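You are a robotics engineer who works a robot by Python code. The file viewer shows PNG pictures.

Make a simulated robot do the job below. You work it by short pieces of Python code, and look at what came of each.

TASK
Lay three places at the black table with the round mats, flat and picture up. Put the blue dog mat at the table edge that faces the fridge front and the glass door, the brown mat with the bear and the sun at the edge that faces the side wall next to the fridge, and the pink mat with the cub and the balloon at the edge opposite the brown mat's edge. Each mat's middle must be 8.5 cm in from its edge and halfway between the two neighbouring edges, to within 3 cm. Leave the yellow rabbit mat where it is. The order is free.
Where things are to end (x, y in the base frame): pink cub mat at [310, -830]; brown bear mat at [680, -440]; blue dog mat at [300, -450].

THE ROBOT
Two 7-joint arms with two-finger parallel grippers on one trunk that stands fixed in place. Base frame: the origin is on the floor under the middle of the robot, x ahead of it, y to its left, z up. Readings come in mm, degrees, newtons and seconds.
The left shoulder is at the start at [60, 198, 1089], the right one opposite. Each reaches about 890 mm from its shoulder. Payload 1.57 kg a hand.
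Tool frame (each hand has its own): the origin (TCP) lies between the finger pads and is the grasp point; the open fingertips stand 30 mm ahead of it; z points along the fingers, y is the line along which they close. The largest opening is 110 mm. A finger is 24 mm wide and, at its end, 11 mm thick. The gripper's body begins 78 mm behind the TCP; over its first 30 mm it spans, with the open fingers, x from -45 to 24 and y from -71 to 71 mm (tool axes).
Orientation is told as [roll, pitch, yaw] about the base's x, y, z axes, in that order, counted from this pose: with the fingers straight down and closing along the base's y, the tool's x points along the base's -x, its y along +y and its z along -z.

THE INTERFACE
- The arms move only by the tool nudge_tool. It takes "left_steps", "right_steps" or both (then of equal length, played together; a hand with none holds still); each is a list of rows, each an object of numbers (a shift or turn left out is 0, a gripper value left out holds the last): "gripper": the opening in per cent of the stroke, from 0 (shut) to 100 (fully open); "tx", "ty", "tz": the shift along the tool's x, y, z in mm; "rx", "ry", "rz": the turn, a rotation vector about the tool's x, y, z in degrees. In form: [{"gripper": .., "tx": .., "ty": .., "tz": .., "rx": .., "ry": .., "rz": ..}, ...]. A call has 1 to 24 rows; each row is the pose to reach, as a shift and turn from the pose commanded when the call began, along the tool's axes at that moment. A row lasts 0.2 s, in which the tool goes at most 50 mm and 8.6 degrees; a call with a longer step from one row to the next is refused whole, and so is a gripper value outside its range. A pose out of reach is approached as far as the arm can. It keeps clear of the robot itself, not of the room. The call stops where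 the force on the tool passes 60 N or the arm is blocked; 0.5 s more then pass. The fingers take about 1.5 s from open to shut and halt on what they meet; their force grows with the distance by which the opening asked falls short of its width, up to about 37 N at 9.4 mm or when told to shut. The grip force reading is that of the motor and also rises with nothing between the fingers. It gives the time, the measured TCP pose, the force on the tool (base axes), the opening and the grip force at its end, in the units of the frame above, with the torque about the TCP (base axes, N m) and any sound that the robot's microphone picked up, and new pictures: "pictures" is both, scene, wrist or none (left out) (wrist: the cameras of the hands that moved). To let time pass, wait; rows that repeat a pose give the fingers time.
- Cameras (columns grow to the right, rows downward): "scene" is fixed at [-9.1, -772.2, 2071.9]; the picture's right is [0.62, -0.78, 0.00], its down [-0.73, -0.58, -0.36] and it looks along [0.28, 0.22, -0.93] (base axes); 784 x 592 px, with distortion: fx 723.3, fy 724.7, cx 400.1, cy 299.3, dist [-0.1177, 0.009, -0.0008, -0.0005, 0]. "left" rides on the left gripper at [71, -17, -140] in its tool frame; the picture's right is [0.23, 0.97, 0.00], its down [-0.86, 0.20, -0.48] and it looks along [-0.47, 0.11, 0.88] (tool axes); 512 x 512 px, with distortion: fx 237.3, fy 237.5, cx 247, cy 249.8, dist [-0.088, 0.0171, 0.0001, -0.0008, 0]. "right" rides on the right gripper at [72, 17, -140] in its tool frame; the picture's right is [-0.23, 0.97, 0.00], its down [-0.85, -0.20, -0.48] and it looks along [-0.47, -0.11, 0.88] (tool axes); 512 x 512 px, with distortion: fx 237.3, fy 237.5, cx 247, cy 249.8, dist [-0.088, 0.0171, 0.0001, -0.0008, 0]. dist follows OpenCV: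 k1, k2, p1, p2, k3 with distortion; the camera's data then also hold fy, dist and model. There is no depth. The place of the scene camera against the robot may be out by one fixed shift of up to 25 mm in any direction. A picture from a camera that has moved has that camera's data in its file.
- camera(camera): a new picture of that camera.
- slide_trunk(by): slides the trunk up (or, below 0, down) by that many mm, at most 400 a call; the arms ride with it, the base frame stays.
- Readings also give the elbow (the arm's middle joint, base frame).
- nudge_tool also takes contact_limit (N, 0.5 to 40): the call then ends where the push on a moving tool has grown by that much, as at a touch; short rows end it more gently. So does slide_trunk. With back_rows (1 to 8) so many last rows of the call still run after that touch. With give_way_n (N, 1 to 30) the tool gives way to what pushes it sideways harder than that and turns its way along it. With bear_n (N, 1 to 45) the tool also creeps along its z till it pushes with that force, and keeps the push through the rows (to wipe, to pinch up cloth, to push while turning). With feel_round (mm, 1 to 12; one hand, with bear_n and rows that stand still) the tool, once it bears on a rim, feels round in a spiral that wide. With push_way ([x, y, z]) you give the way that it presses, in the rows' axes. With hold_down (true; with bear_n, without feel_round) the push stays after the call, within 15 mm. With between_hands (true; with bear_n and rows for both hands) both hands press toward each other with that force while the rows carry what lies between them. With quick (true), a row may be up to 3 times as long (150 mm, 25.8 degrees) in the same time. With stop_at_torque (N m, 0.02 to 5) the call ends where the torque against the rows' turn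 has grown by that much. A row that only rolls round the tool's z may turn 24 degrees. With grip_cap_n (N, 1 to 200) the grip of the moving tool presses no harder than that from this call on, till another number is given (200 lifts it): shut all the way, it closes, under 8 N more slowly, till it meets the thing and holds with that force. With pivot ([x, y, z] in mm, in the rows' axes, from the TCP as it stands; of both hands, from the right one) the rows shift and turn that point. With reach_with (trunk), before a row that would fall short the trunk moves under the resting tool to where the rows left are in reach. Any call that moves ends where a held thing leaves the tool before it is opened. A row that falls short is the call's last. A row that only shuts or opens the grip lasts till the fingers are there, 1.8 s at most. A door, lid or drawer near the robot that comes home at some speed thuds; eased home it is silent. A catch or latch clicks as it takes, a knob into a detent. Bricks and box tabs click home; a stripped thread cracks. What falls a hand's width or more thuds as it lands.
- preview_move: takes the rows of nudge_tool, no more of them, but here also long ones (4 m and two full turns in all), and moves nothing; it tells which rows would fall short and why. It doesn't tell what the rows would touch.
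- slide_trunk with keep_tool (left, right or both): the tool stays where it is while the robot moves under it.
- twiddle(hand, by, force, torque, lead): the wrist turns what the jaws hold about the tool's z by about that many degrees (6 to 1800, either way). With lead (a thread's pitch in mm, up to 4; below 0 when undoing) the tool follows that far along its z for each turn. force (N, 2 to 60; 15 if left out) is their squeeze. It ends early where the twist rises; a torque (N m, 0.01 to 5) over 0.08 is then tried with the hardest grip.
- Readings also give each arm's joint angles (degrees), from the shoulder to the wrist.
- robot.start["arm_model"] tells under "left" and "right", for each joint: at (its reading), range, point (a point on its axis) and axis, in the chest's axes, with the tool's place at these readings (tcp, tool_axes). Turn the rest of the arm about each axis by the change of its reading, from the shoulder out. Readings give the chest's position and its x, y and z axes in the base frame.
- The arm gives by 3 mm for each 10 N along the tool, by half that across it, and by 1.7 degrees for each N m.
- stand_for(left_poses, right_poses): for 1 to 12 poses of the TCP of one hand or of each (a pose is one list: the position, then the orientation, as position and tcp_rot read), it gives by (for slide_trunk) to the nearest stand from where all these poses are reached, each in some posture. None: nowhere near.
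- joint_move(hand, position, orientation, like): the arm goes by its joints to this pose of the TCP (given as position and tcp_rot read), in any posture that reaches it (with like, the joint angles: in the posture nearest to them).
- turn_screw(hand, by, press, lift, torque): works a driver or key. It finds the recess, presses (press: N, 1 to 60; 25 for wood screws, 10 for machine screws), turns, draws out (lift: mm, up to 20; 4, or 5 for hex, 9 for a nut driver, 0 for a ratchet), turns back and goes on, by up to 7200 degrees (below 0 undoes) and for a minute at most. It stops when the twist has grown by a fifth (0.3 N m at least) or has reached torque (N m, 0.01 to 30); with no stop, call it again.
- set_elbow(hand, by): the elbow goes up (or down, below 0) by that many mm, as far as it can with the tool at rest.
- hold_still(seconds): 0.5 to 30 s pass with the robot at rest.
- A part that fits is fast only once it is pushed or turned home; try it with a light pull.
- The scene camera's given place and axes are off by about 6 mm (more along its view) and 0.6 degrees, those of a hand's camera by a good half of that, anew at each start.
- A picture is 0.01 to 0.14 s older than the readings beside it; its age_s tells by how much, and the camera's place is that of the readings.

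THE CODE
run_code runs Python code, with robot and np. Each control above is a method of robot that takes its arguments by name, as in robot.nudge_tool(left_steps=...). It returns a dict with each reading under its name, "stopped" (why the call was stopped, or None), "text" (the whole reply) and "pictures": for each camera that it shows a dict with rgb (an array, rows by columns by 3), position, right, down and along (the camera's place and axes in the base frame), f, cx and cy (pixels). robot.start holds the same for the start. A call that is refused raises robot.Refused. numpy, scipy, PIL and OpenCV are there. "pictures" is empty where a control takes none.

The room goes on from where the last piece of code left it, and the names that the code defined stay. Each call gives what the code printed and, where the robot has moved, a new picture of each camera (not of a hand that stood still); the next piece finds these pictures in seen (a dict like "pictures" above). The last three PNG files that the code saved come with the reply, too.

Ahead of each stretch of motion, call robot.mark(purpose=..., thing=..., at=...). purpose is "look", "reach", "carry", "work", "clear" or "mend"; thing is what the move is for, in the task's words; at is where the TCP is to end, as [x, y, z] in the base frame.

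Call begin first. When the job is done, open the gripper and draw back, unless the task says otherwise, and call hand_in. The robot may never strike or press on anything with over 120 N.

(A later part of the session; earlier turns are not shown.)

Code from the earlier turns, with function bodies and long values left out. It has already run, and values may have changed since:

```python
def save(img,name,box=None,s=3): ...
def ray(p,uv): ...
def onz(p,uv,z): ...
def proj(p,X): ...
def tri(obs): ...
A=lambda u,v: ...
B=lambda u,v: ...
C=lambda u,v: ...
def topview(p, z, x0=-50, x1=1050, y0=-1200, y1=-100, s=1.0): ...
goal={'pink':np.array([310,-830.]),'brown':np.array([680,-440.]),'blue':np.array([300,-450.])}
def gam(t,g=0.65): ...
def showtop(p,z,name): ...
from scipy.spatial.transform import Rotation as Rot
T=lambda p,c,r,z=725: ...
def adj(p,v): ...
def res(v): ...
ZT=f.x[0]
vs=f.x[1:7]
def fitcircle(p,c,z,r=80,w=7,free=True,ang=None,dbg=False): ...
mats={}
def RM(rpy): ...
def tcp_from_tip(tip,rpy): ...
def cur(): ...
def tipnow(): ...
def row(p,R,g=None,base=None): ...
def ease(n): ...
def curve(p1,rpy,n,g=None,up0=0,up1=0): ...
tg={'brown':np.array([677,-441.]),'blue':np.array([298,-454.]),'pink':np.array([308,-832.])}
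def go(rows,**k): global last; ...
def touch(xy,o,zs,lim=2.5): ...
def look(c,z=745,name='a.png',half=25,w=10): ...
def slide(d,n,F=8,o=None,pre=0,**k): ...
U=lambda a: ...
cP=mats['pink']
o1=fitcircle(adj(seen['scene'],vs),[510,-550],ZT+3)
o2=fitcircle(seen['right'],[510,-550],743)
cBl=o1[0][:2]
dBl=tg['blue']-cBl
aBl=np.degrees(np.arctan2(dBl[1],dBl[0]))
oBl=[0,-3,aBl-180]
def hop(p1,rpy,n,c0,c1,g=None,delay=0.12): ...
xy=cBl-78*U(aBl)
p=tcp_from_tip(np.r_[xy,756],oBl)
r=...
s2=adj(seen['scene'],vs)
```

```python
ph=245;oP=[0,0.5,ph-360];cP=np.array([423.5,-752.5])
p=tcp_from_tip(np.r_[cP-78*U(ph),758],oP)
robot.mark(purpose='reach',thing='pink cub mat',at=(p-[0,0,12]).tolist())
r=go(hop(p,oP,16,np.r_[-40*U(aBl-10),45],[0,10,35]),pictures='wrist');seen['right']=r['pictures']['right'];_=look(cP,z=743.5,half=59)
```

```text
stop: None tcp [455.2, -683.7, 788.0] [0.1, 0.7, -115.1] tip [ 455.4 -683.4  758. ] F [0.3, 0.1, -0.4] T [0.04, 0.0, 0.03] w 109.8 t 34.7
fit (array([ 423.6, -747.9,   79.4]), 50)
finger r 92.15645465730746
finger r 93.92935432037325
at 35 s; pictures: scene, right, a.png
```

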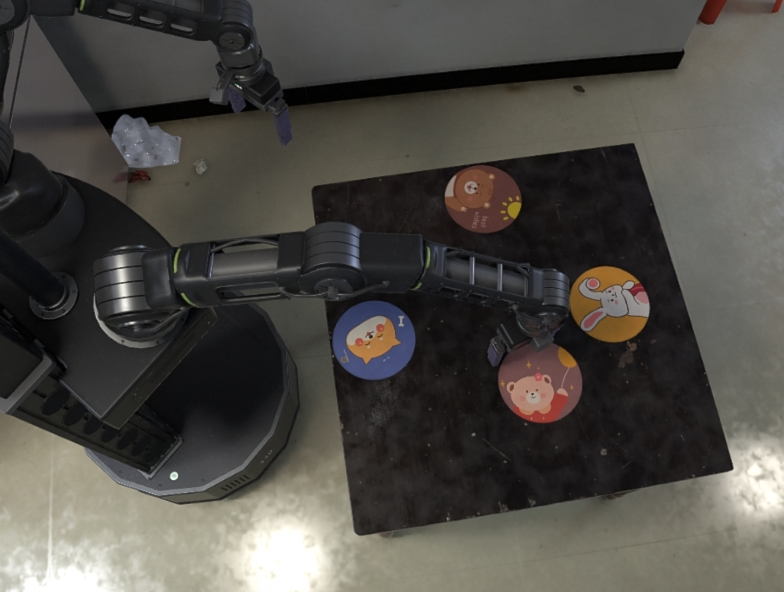

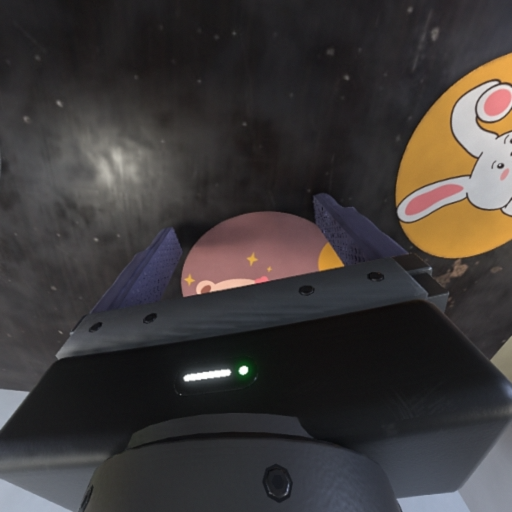

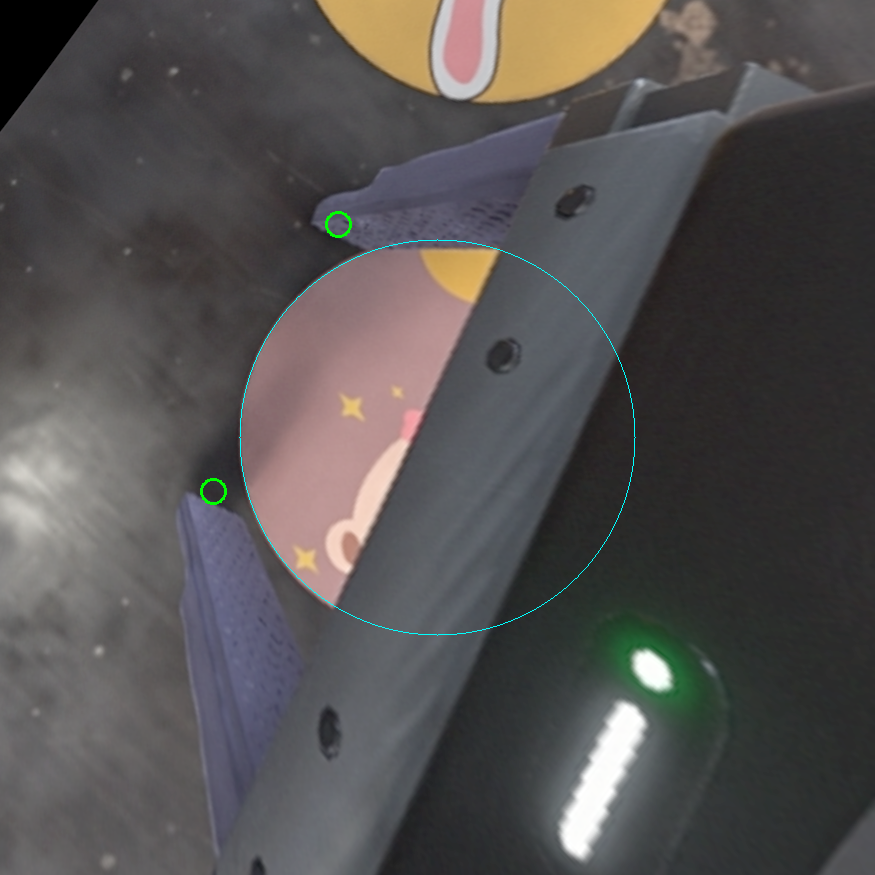

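```python
cP=np.array([423.4,-748.5])
r=touch(cP-77*U(ph),oP,[755,752,749.5]+list(np.arange(748,738,-1.5)),lim=2)
if r['stopped'] and tipnow()[2]<748.0:
    end=tg['pink']-68.5*U(ph)
    robot.mark(purpose='carry',thing='pink cub mat',at=tcp_from_tip(np.r_[end,746],oP).tolist())
    r=slide(end-tipnow()[:2],20,F=3,pictures='wrist')
    seen['right']=r['pictures']['right'];_=look(tg['pink'],z=743.5,half=59);print(r['right_joint angles'])
```

```text
stop: stopped in row 7 (right hand): the force on the tool changed by as much as was asked; the commanded pose now lies on the row's line, as far along as the tool got tcp [457.6, -679.0, 775.3] [-0.1, 0.3, -114.8] tip [ 457.6 -678.8  745.3] F [1.1, 0.3, 1.7] T [-0.02, -0.1, 0.03] w 109.8 t 36.6
stop: None tcp [335.2, -770.5, 775.7] [0.0, 0.3, -114.8] tip [ 335.3 -770.4  745.7] F [0.2, 0.1, 3.3] T [-0.12, -0.22, 0.08] w 109.8 t 41.0
fit (array([ 303.4, -831.1,   80.1]), 45)
finger r 88.17030608694881
finger r 92.66765968372592
[57.1, 62.6, -24.2, 32.1, 14.4, 69.1, 46.4]
at 41 s; pictures: scene, right, a.png
```

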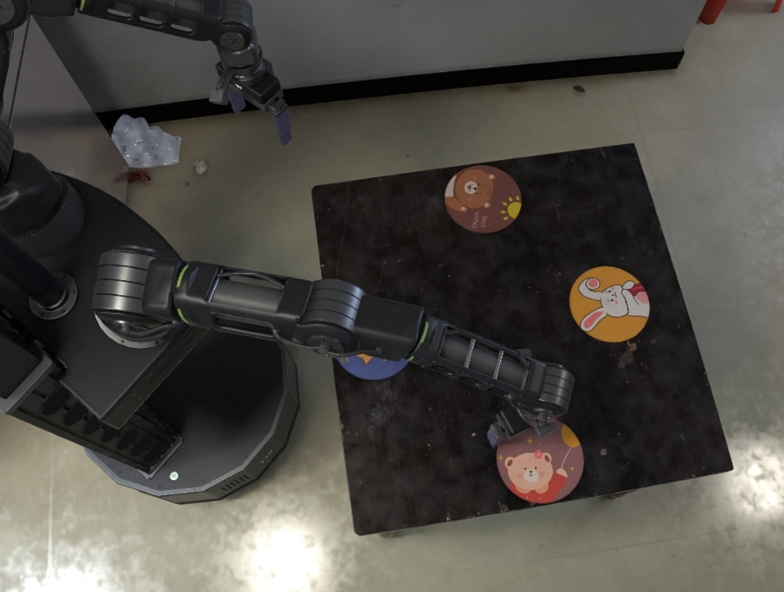

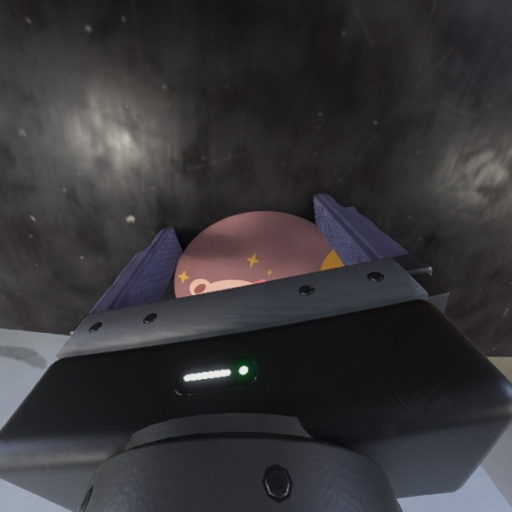

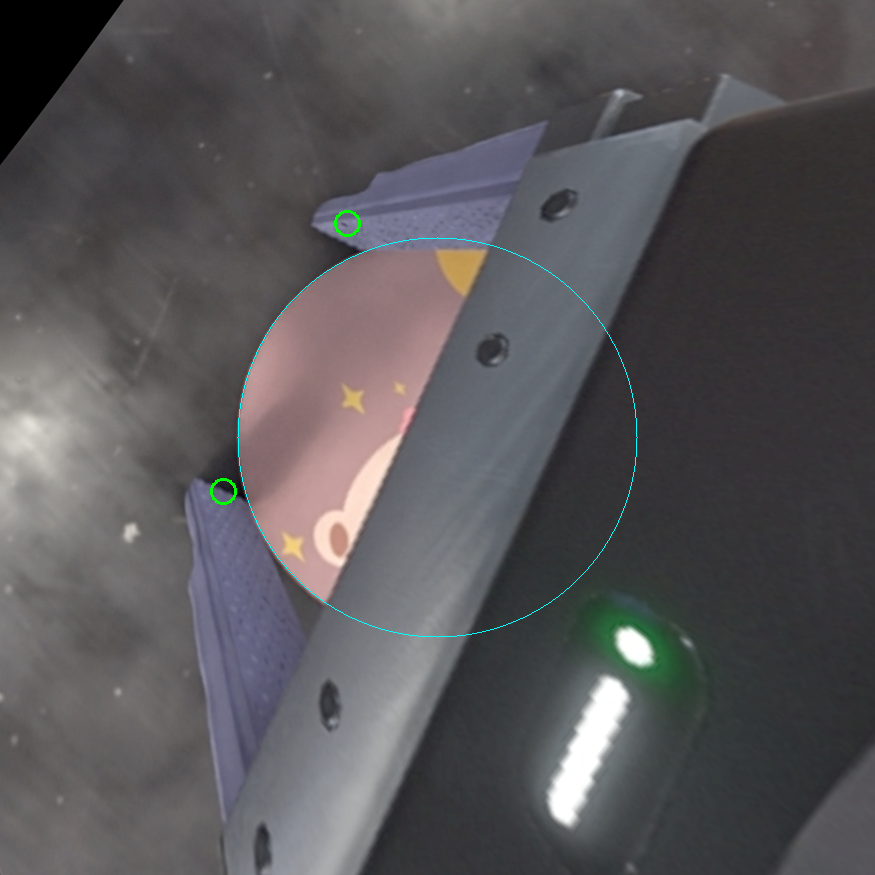

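```python
p=np.array([395,-500,925.])
robot.mark(purpose='clear',thing='pink cub mat',at=p.tolist())
r=go(hop(p,oP,12,np.r_[-40*U(ph),35],[0,-50,-20],g=100),pictures='scene')
s3=adj(r['pictures']['scene'],vs)
cor=onz(s3,[B(861,57),B(1111,875),B(164,1041),(311,186)],ZT)[:,:2];print(cor)
ed={'brown':(3,0),'pink':(1,2),'blue':(2,3)}
for k,c in [('brown',tg['brown']),('blue',tg['blue']),('pink',tg['pink']),('yellow',mats['yellow'])]:
    o=fitcircle(s3,c,ZT+3,w=9);c=o[0][:2]
    if k in ed:
        a,b=cor[list(ed[k])];e=(b-a)/np.linalg.norm(b-a);v=c-(a+b)/2
        print(k,o,'from goal',np.linalg.norm(c-goal[k]).round(1),'along',(v@e).round(1),'in',abs(v[0]*e[1]-v[1]*e[0]).round(1))
    else: print(k,o,c-mats[k])
showtop(s3,ZT+2,'a.png')
```

```text
stop: None tcp [395.9, -501.6, 926.5] [-0.1, 0.3, -114.9] tip [ 395.9 -501.4  896.5] F [-0.7, 0.6, 0.5] T [0.01, -0.01, 0.01] w 109.8 t 43.9
[[  991.8  -619.4]
 [  504.5 -1138.9]
 [  -10.7  -655.8]
 [  475.6  -137.5]]
brown (array([ 672.1, -439.4,   79.9]), 87) from goal 7.9 along -3.4 in 86.6
blue (array([ 293.5, -453. ,   79.7]), 114) from goal 7.1 along 0.7 in 83.1
pink (array([ 301.7, -835. ,   79.9]), 112) from goal 9.7 along 2.7 in 83.0
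yellow (array([ 636.4, -773.2,   79.9]), 117) [ 0. -0.]
at 44 s; pictures: scene, right, a.png
```

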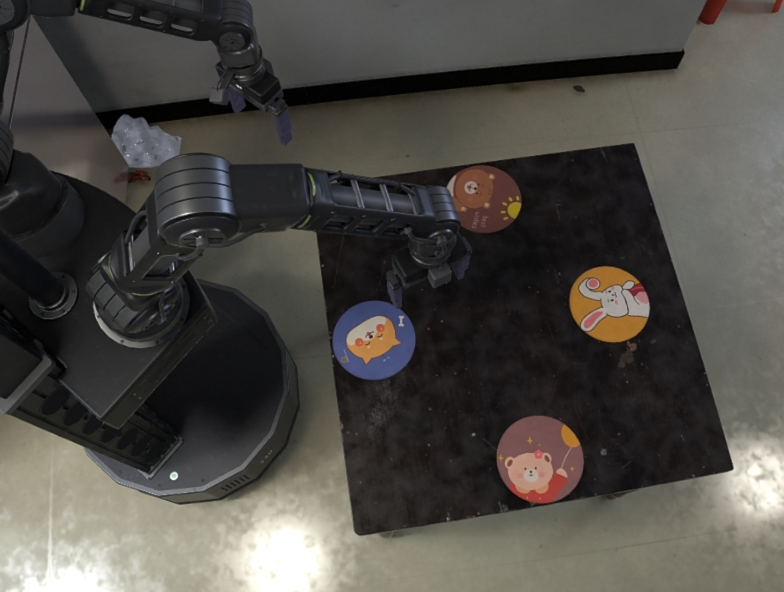

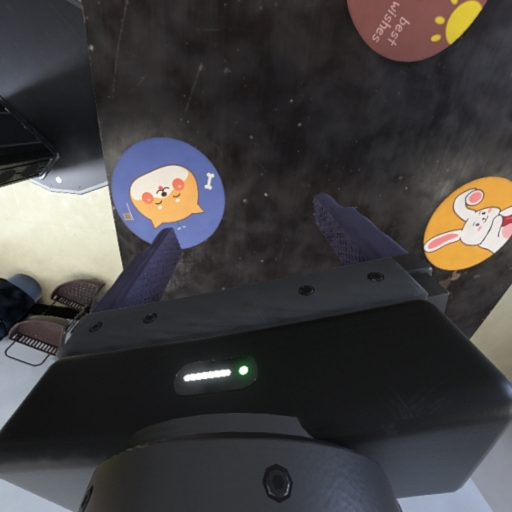

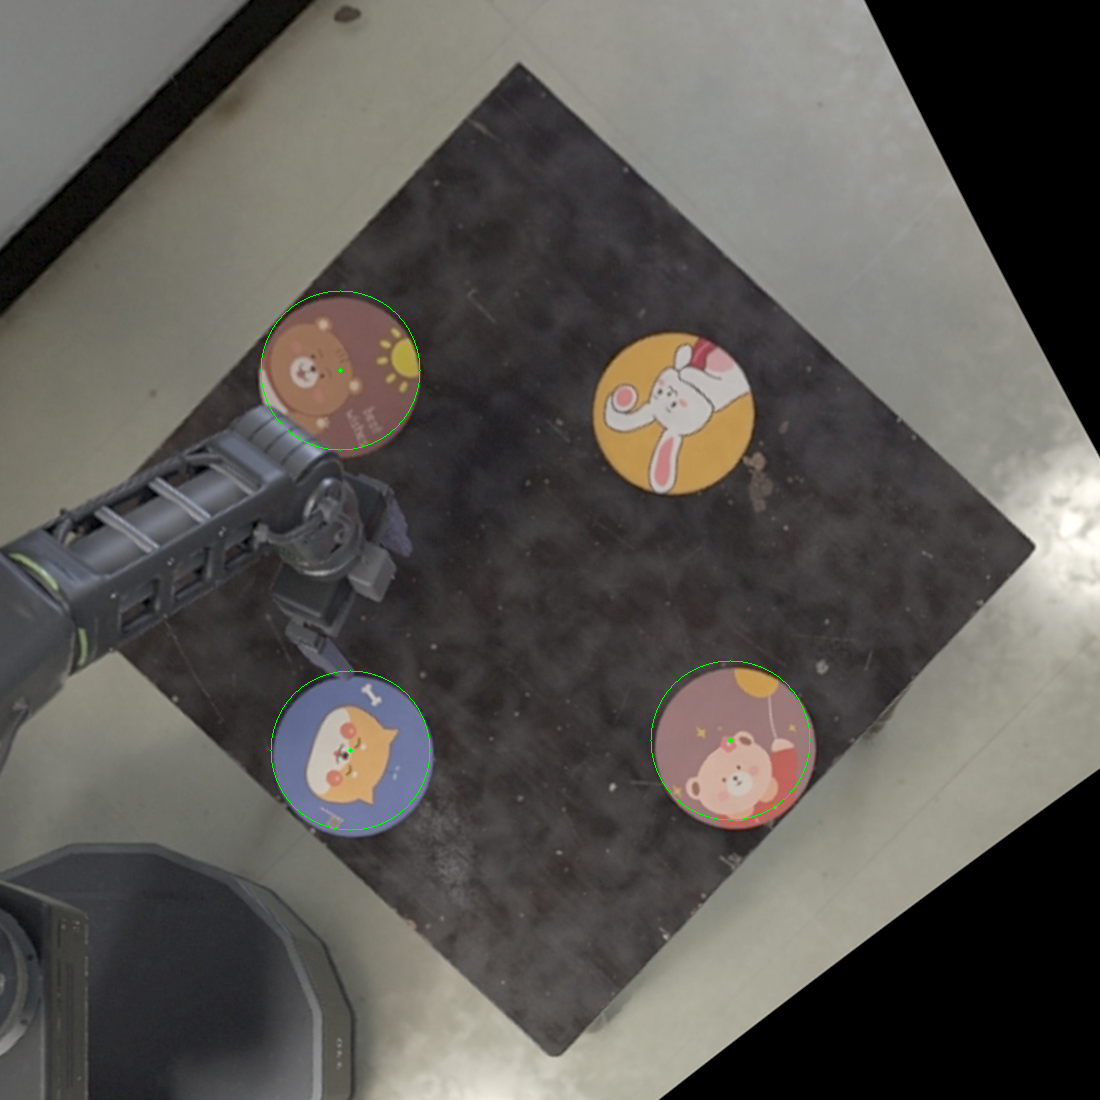

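Request:
hand_in()

```text
Handed in.
```

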